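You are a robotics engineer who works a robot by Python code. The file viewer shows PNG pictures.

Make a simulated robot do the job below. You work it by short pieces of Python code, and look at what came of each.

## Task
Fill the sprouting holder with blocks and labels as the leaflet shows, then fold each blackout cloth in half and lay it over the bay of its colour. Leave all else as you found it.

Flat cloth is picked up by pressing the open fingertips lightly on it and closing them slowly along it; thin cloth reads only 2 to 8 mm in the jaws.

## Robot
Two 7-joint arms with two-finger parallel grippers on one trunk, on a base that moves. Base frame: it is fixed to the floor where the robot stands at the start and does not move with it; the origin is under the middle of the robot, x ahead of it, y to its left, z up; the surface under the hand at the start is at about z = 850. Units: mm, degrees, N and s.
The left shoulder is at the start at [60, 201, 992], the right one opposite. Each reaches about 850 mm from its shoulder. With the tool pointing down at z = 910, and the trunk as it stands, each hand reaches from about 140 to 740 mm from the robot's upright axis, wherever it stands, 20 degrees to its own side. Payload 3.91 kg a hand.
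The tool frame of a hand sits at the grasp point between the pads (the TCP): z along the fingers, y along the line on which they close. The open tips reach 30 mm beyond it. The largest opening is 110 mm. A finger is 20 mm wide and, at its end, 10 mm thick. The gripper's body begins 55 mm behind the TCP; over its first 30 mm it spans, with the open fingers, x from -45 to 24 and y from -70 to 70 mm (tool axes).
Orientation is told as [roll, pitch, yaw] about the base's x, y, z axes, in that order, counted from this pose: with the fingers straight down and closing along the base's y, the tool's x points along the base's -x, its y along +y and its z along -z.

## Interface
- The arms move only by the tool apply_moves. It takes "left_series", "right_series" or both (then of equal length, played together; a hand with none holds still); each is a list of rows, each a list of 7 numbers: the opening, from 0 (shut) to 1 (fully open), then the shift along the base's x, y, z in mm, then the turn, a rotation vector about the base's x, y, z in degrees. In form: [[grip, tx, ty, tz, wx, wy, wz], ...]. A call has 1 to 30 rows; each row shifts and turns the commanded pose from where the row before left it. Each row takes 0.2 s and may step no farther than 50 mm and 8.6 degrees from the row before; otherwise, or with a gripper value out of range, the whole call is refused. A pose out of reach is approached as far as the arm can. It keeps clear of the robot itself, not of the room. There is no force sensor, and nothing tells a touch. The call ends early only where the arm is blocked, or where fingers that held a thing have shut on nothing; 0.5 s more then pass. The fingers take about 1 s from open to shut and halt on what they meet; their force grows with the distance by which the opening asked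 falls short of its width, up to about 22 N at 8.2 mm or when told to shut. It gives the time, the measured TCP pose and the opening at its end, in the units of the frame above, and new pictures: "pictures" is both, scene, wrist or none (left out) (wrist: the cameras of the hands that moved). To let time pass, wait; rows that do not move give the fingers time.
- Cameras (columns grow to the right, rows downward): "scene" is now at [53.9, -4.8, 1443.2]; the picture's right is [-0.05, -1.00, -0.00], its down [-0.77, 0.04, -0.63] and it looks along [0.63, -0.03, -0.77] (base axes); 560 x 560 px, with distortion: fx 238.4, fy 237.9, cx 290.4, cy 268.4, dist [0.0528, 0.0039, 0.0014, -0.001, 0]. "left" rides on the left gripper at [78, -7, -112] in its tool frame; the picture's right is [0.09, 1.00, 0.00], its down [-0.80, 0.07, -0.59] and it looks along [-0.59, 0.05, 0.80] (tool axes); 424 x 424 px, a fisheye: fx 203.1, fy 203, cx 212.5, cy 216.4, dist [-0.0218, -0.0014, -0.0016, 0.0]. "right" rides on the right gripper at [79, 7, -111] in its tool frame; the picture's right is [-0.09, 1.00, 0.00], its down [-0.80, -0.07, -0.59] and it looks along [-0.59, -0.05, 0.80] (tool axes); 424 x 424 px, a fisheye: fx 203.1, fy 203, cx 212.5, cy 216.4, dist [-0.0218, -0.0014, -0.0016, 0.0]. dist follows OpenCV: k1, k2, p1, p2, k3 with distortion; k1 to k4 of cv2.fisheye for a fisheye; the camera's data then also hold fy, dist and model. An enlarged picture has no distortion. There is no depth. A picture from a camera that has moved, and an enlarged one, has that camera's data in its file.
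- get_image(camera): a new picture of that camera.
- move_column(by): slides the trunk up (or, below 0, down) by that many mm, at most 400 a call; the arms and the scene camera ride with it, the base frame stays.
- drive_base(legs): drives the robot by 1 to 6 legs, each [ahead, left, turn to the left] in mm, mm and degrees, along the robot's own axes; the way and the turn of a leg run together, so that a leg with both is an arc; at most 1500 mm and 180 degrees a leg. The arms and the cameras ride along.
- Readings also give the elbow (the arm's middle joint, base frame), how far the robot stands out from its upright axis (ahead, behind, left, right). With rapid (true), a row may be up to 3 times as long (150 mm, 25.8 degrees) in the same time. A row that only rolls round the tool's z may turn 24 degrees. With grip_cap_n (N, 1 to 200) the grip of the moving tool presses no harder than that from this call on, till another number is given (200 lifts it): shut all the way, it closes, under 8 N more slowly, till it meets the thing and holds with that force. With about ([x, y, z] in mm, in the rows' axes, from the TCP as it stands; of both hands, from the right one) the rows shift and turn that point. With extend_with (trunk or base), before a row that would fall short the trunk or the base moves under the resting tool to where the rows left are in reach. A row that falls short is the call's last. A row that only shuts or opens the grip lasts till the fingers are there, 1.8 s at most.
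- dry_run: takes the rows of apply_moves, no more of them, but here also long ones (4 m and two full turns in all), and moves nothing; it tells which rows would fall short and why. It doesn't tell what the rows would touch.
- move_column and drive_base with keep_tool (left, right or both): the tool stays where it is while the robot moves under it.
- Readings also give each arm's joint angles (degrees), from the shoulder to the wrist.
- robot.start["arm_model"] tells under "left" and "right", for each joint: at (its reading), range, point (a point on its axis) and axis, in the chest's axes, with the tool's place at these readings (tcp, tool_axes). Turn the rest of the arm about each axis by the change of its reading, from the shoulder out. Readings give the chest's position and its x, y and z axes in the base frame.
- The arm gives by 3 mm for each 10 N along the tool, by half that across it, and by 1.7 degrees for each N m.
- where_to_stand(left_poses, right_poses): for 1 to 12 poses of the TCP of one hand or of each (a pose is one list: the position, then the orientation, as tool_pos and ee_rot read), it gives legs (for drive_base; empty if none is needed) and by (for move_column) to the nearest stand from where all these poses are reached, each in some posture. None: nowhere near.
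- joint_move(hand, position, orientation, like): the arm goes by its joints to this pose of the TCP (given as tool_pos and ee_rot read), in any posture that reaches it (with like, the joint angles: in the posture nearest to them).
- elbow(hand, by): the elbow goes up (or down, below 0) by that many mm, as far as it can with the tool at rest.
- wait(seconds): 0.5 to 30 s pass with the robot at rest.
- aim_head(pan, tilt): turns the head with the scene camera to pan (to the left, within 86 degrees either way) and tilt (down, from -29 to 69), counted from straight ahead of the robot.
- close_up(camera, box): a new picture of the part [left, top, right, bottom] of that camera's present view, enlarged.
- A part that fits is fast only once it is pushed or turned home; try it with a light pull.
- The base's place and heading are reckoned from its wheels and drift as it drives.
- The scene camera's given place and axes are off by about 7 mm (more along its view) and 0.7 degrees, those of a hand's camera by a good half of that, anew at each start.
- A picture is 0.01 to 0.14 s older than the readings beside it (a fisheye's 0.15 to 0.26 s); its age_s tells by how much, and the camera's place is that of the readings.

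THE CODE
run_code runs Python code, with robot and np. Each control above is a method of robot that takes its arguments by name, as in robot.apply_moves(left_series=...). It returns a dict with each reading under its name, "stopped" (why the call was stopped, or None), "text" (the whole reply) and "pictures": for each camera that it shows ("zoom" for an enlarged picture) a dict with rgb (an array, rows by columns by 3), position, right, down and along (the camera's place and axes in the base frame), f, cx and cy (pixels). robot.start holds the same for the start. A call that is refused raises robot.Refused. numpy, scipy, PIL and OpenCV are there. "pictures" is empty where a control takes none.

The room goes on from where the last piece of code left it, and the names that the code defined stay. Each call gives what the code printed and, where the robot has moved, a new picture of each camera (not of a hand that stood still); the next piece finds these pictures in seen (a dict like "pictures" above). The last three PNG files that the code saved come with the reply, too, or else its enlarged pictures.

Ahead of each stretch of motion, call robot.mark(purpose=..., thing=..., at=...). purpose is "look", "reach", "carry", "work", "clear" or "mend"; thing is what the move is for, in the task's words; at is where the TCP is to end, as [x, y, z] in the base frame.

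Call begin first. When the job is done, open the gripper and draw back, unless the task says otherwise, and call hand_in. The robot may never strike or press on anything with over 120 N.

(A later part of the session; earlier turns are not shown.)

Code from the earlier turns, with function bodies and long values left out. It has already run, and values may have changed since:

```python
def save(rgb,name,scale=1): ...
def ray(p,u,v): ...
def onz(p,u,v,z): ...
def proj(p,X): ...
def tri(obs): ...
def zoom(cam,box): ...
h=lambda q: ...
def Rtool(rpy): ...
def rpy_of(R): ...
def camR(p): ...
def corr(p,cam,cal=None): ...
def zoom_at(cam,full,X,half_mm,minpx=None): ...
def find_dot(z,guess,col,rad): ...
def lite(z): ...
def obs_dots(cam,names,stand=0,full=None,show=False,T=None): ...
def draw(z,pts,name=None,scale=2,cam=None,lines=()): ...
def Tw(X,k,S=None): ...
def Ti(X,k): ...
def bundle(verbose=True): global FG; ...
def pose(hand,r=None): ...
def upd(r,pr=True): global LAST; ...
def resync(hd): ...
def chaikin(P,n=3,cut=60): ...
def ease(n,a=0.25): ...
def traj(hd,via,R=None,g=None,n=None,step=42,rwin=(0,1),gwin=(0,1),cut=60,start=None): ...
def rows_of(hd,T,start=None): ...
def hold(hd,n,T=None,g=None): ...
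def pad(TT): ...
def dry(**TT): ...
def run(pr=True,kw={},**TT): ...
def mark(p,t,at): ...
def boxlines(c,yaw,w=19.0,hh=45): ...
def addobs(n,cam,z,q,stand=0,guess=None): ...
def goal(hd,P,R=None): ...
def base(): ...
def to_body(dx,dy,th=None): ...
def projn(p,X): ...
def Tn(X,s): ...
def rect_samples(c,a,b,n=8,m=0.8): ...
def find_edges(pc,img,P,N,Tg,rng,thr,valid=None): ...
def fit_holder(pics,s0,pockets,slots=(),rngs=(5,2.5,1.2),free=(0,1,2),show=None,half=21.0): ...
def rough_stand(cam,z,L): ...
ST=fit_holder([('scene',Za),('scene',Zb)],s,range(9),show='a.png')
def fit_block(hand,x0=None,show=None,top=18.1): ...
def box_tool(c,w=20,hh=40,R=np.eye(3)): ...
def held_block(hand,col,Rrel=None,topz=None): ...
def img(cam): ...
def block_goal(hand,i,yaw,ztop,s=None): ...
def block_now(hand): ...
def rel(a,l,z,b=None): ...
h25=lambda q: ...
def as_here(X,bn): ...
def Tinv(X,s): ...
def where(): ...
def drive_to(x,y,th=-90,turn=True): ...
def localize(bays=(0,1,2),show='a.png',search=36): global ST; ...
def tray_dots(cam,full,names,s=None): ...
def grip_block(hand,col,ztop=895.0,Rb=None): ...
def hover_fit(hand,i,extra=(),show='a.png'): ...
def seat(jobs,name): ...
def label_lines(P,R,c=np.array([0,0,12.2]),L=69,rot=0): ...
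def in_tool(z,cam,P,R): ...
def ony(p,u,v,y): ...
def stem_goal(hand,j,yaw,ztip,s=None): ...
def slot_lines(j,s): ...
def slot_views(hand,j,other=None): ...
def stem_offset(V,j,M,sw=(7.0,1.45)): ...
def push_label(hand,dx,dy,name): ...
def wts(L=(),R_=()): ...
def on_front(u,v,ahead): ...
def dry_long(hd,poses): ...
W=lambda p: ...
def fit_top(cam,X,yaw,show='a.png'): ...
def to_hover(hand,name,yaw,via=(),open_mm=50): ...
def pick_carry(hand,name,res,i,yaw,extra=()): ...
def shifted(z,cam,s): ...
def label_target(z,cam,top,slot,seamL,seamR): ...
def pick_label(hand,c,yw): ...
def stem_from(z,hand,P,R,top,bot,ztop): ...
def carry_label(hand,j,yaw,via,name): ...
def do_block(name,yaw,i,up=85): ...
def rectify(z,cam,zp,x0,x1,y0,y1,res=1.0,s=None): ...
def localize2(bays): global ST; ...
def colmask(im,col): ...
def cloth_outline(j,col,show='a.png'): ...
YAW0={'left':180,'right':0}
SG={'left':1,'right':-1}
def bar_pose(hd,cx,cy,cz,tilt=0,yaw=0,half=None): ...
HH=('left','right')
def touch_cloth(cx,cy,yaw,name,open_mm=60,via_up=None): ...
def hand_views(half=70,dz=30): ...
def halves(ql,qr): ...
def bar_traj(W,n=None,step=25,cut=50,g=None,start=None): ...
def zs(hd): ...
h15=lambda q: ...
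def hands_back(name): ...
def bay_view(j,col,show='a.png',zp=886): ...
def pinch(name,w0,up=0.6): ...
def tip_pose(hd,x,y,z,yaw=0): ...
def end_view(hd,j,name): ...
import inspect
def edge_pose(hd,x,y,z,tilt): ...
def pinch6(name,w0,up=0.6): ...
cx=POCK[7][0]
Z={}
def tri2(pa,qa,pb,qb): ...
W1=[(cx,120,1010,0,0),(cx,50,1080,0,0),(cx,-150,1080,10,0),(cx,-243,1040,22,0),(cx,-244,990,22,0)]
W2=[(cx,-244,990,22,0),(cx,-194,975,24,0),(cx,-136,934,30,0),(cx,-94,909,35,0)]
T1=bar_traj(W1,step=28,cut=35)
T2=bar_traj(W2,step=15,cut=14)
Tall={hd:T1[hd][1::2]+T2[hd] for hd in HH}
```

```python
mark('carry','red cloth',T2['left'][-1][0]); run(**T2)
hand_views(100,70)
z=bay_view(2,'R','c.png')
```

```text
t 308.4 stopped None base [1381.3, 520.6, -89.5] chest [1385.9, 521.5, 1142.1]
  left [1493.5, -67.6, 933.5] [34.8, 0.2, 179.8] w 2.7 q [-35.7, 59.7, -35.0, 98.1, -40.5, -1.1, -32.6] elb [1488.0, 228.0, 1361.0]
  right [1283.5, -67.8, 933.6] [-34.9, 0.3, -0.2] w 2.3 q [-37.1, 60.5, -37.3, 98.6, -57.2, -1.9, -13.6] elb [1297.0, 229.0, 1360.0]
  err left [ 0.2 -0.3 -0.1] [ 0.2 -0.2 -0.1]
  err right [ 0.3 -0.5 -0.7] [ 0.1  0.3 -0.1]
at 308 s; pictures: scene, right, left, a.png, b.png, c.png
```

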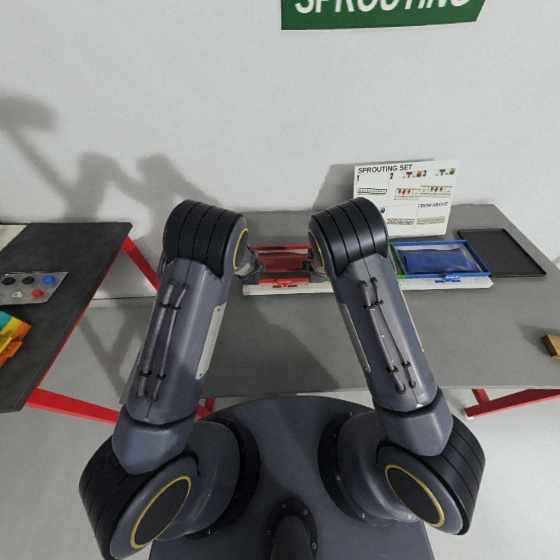

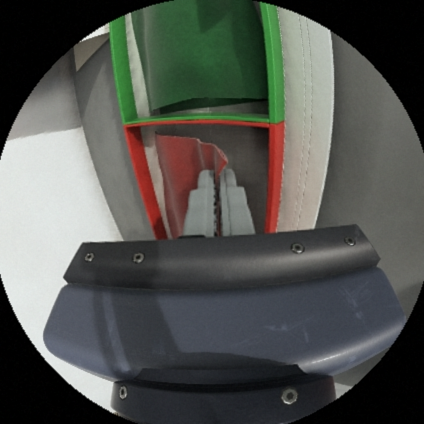

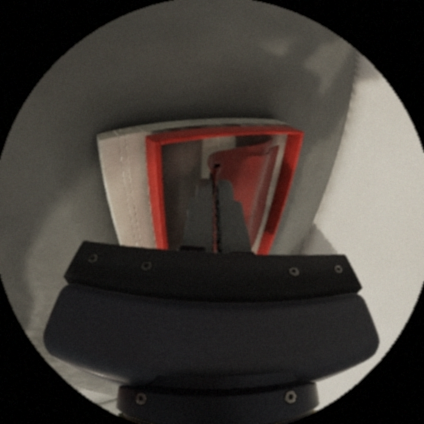

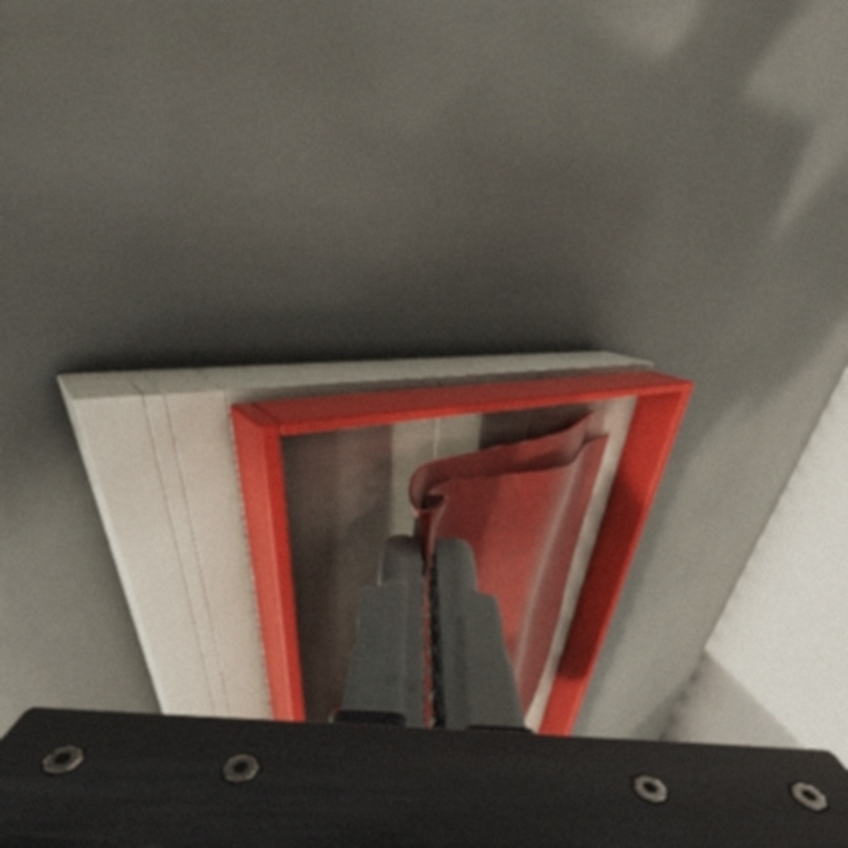

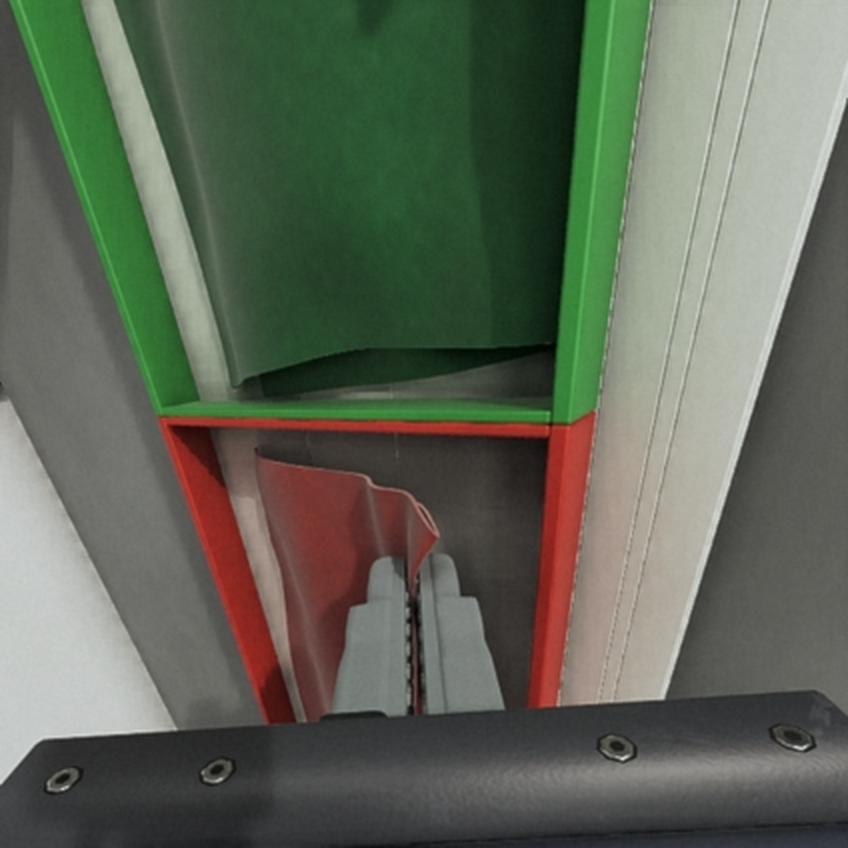

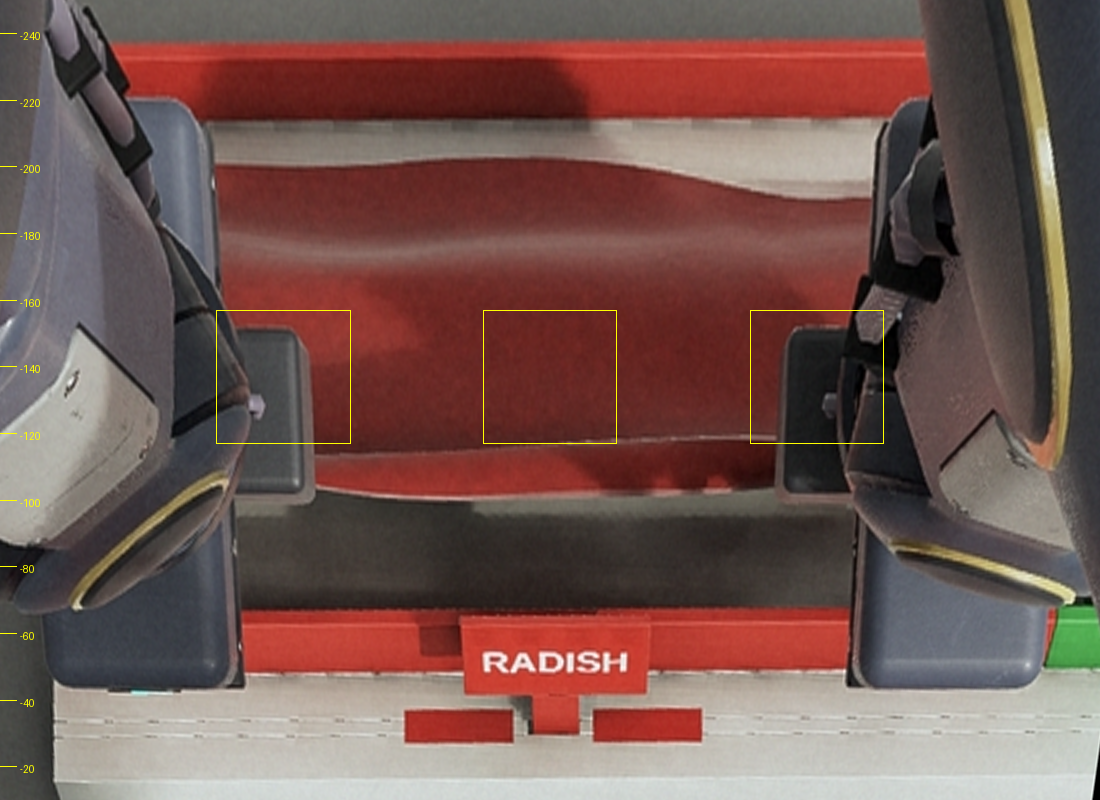

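```python
T3=bar_traj([(cx,-94,909,35,0),(cx,-58,952,33,0),(cx,-25,985,22,0,120),(cx,40,985,5,0,165)],step=22,cut=20,g=18/110)
mark('clear','red cloth',T3['left'][-1][0])
run(pr=False,**{hd:hold(hd,1,g=18/110) for hd in HH})
run(**T3)
z=bay_view(2,'R','a.png')
end_view('left',2,'b.png'); end_view('right',2,'c.png')
```

```text
t 312.1 stopped None base [1381.3, 520.6, -89.5] chest [1385.8, 521.9, 1142.1]
  left [1553.0, 51.8, 1015.1] [5.0, 0.1, 179.7] w 17.6 q [-12.4, 32.7, -4.4, 103.4, -26.3, 45.0, -64.0] elb [1650.0, 288.0, 1423.0]
  right [1223.1, 51.9, 1015.4] [-5.2, -0.3, 0.0] w 18.3 q [-5.4, 31.9, 4.1, 104.4, -32.0, 46.1, -58.6] elb [1104.0, 284.0, 1418.0]
  err left [-0.5 -0.2  0.2] [-0.  -0.1 -0.2]
  err right [-0.3 -0.3 -0.2] [-0.2 -0.3  0.1]
at 312 s; pictures: scene, right, left, a.png, b.png, c.png
```

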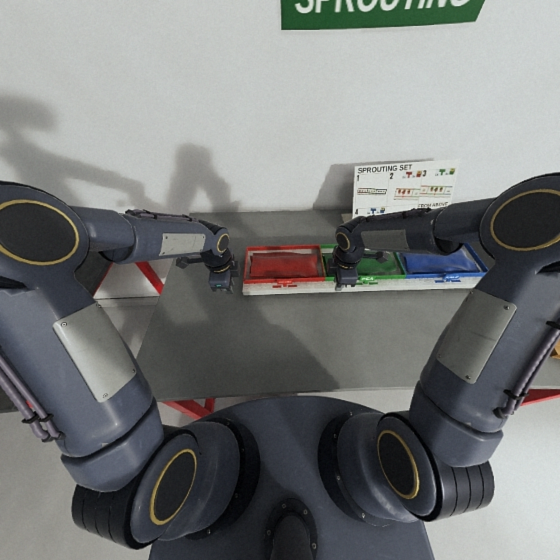

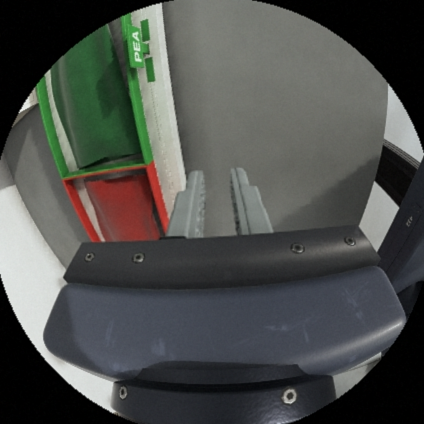

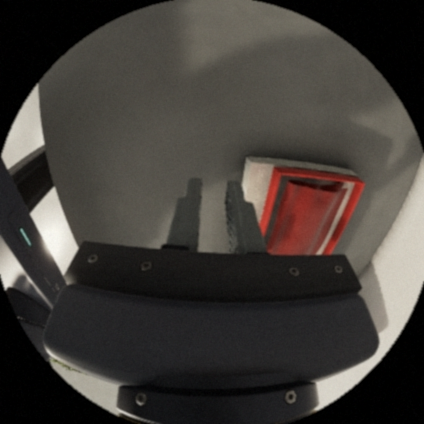

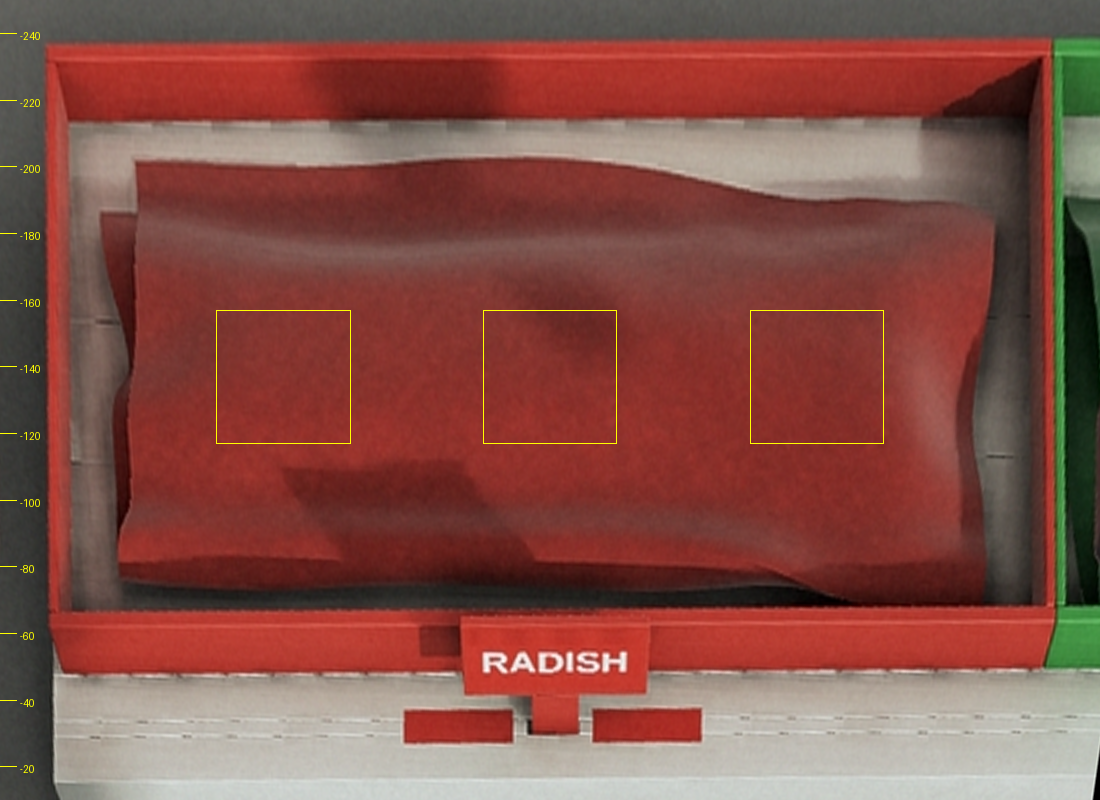

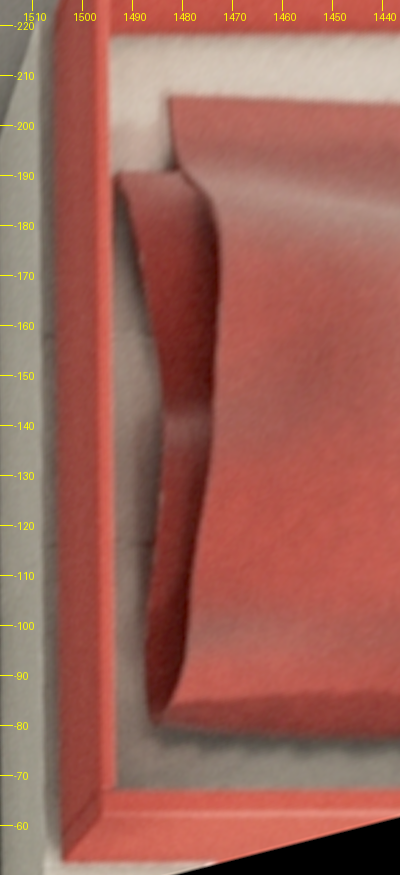

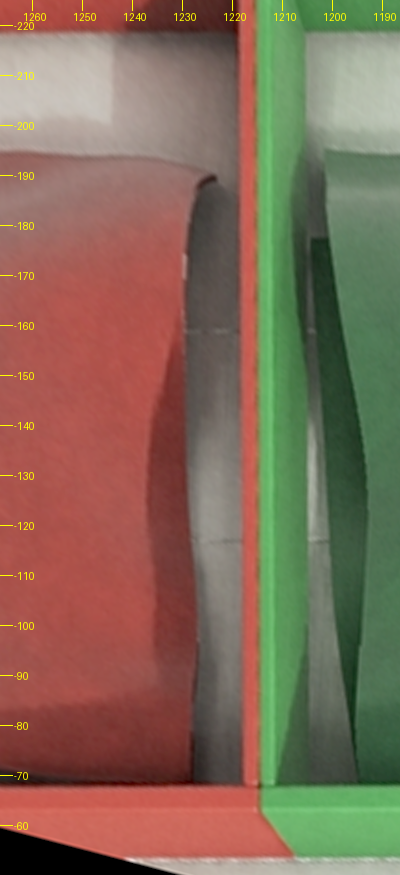

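```python
hd0=base()[2]; T={}
for hd in HH: T[hd]=traj(hd,[rel(340,SG[hd]*170,1020)],Rtool([0,0,hd0+90+YAW0[hd]]),g=1.0,n=7)
mark('clear','red cloth',T['left'][-1][0]); run(**T)
full=img('scene'); save(full['rgb'],'a.png',2)
save(zoom_at('scene',full,Tn([1060,-137,890],ST),480)['rgb'],'b.png',2)
save(zoom_at('scene',full,Tn([765,-137,890],ST),200)['rgb'],'c.png',2)
```

```text
t 313.8 stopped None base [1381.3, 520.6, -89.5] chest [1385.8, 522.8, 1142.1]
  left [1554.0, 182.5, 1019.9] [0.2, -0.1, -179.4] w 110.0 q [-16.4, 18.5, -4.4, 126.2, -27.3, 42.7, -56.5] elb [1670.0, 364.0, 1454.0]
  right [1213.7, 179.3, 1019.6] [-0.1, -0.2, 0.5] w 109.6 q [-6.4, 17.9, 4.7, 126.3, -31.0, 44.0, -55.0] elb [1086.0, 359.0, 1449.0]
  err left [-0.3  0.4 -0.1] [-0.2  0.1  0.1]
  err right [-0.6  0.2 -0.4] [-0.1 -0.2 -0. ]
at 314 s; pictures: scene, right, left, a.png, b.png, c.png
```

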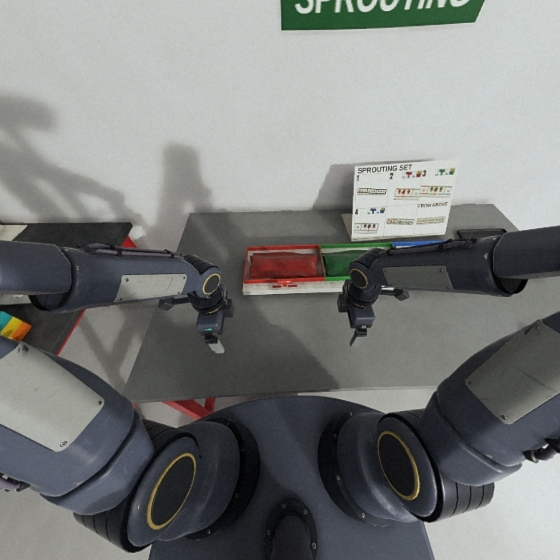

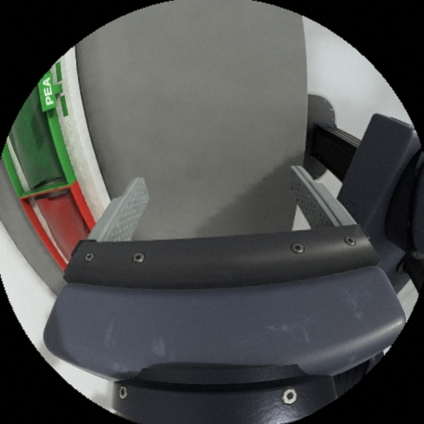

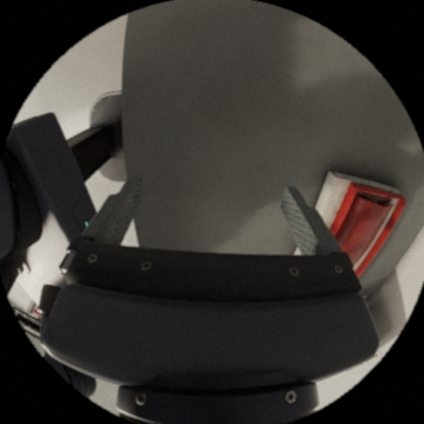

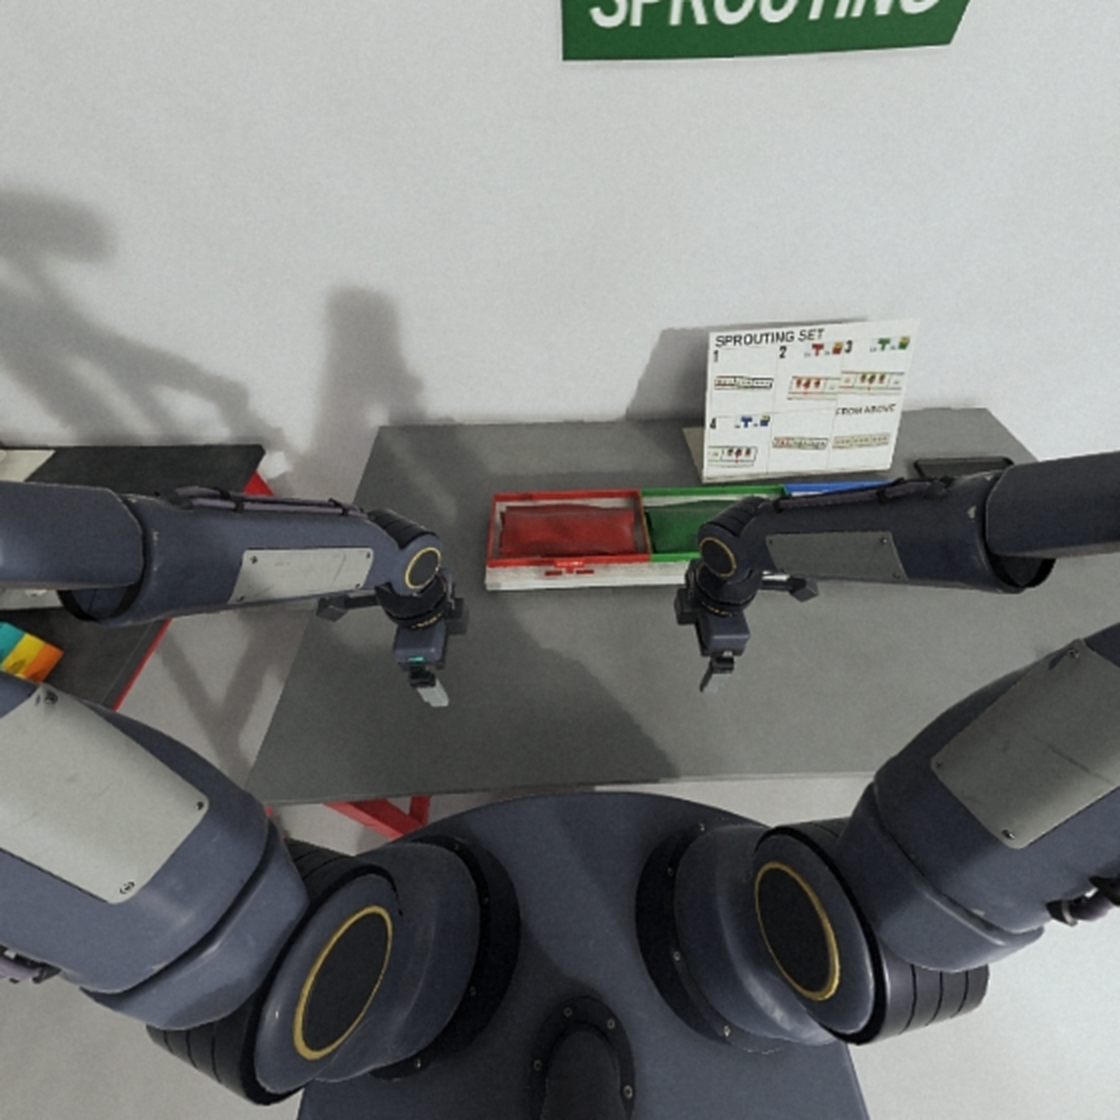

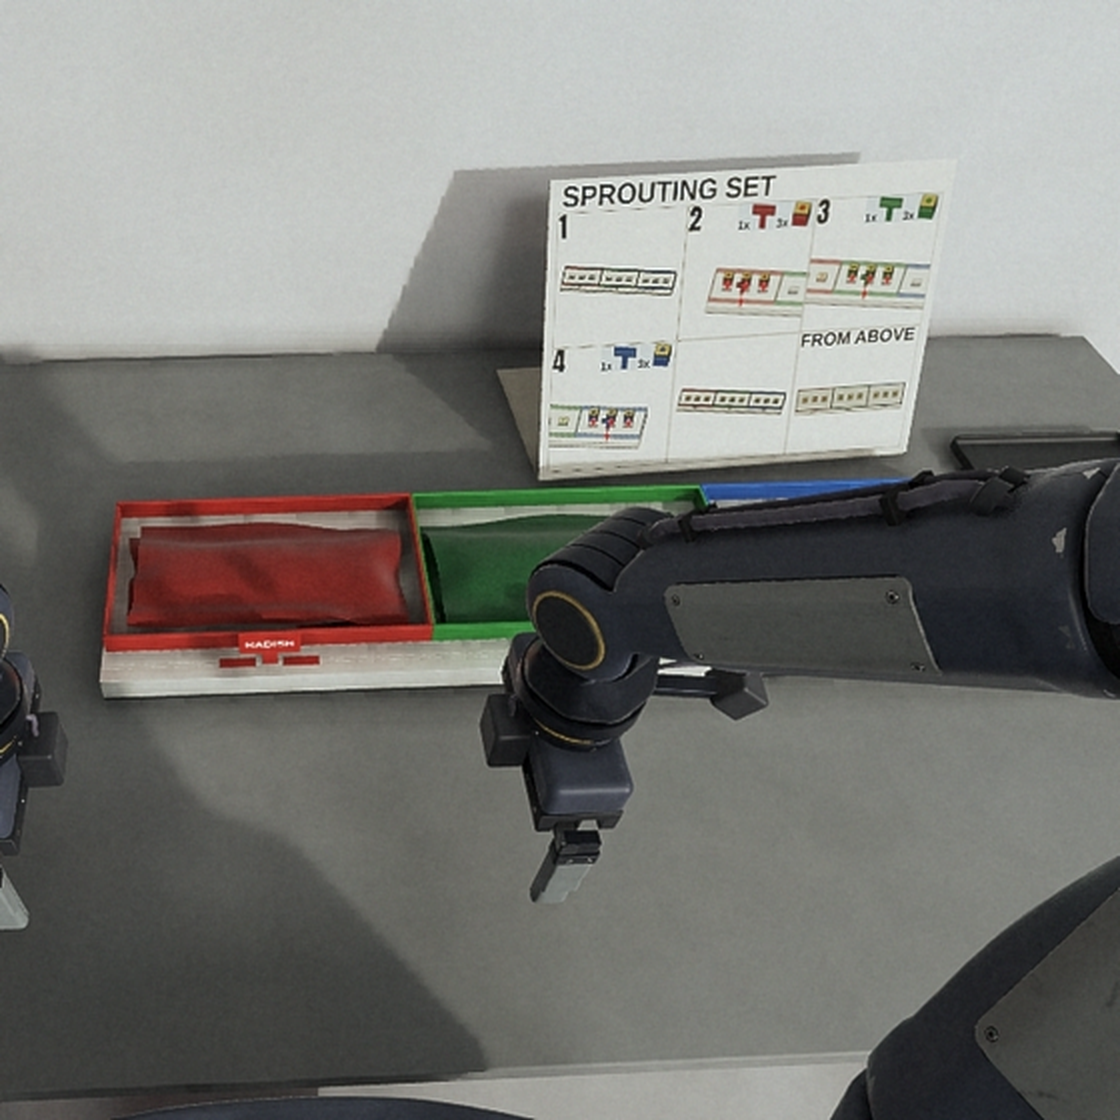

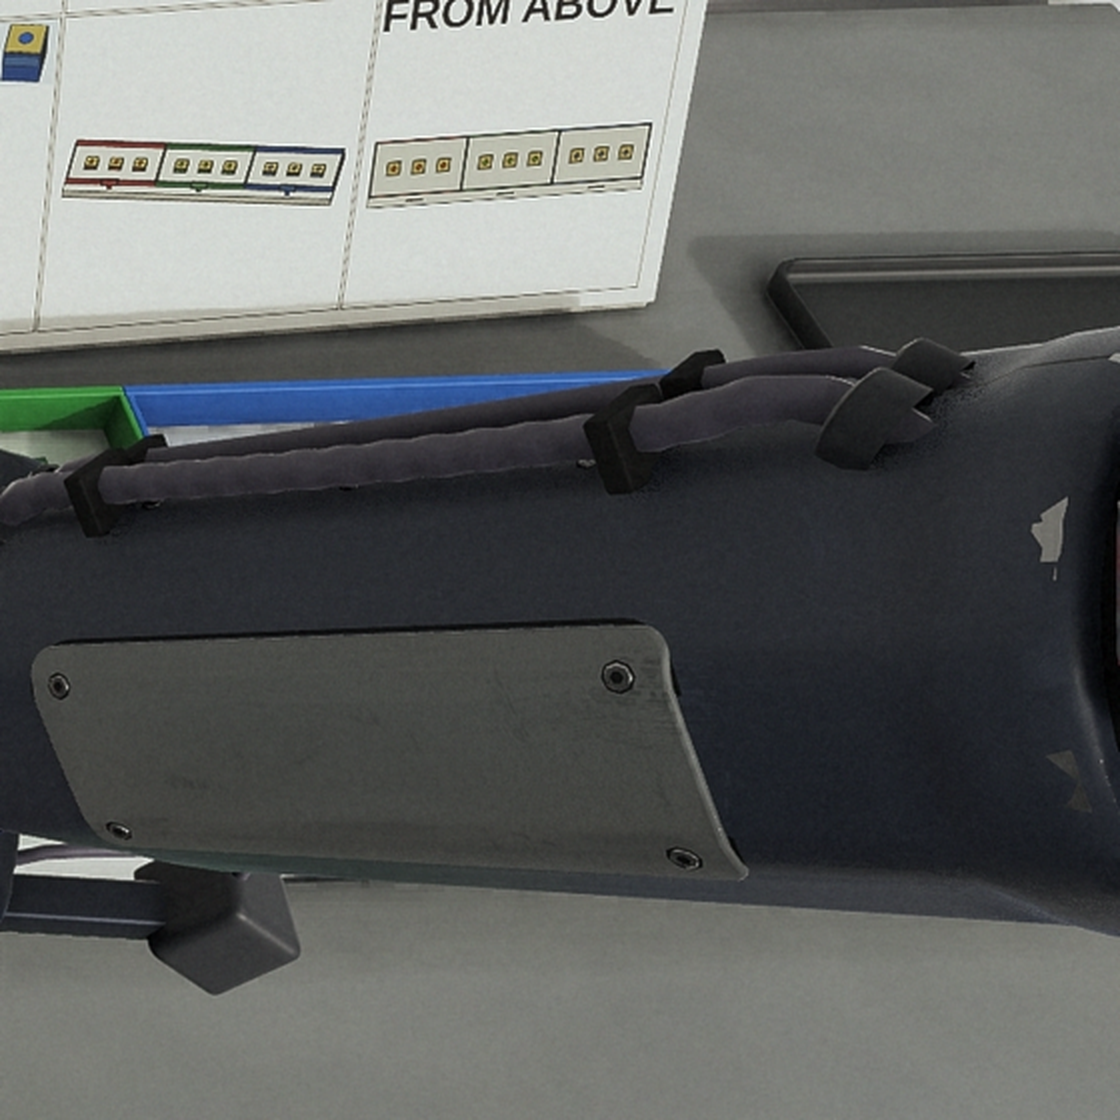

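Request:
hand_in()

```text
Handed in.
```

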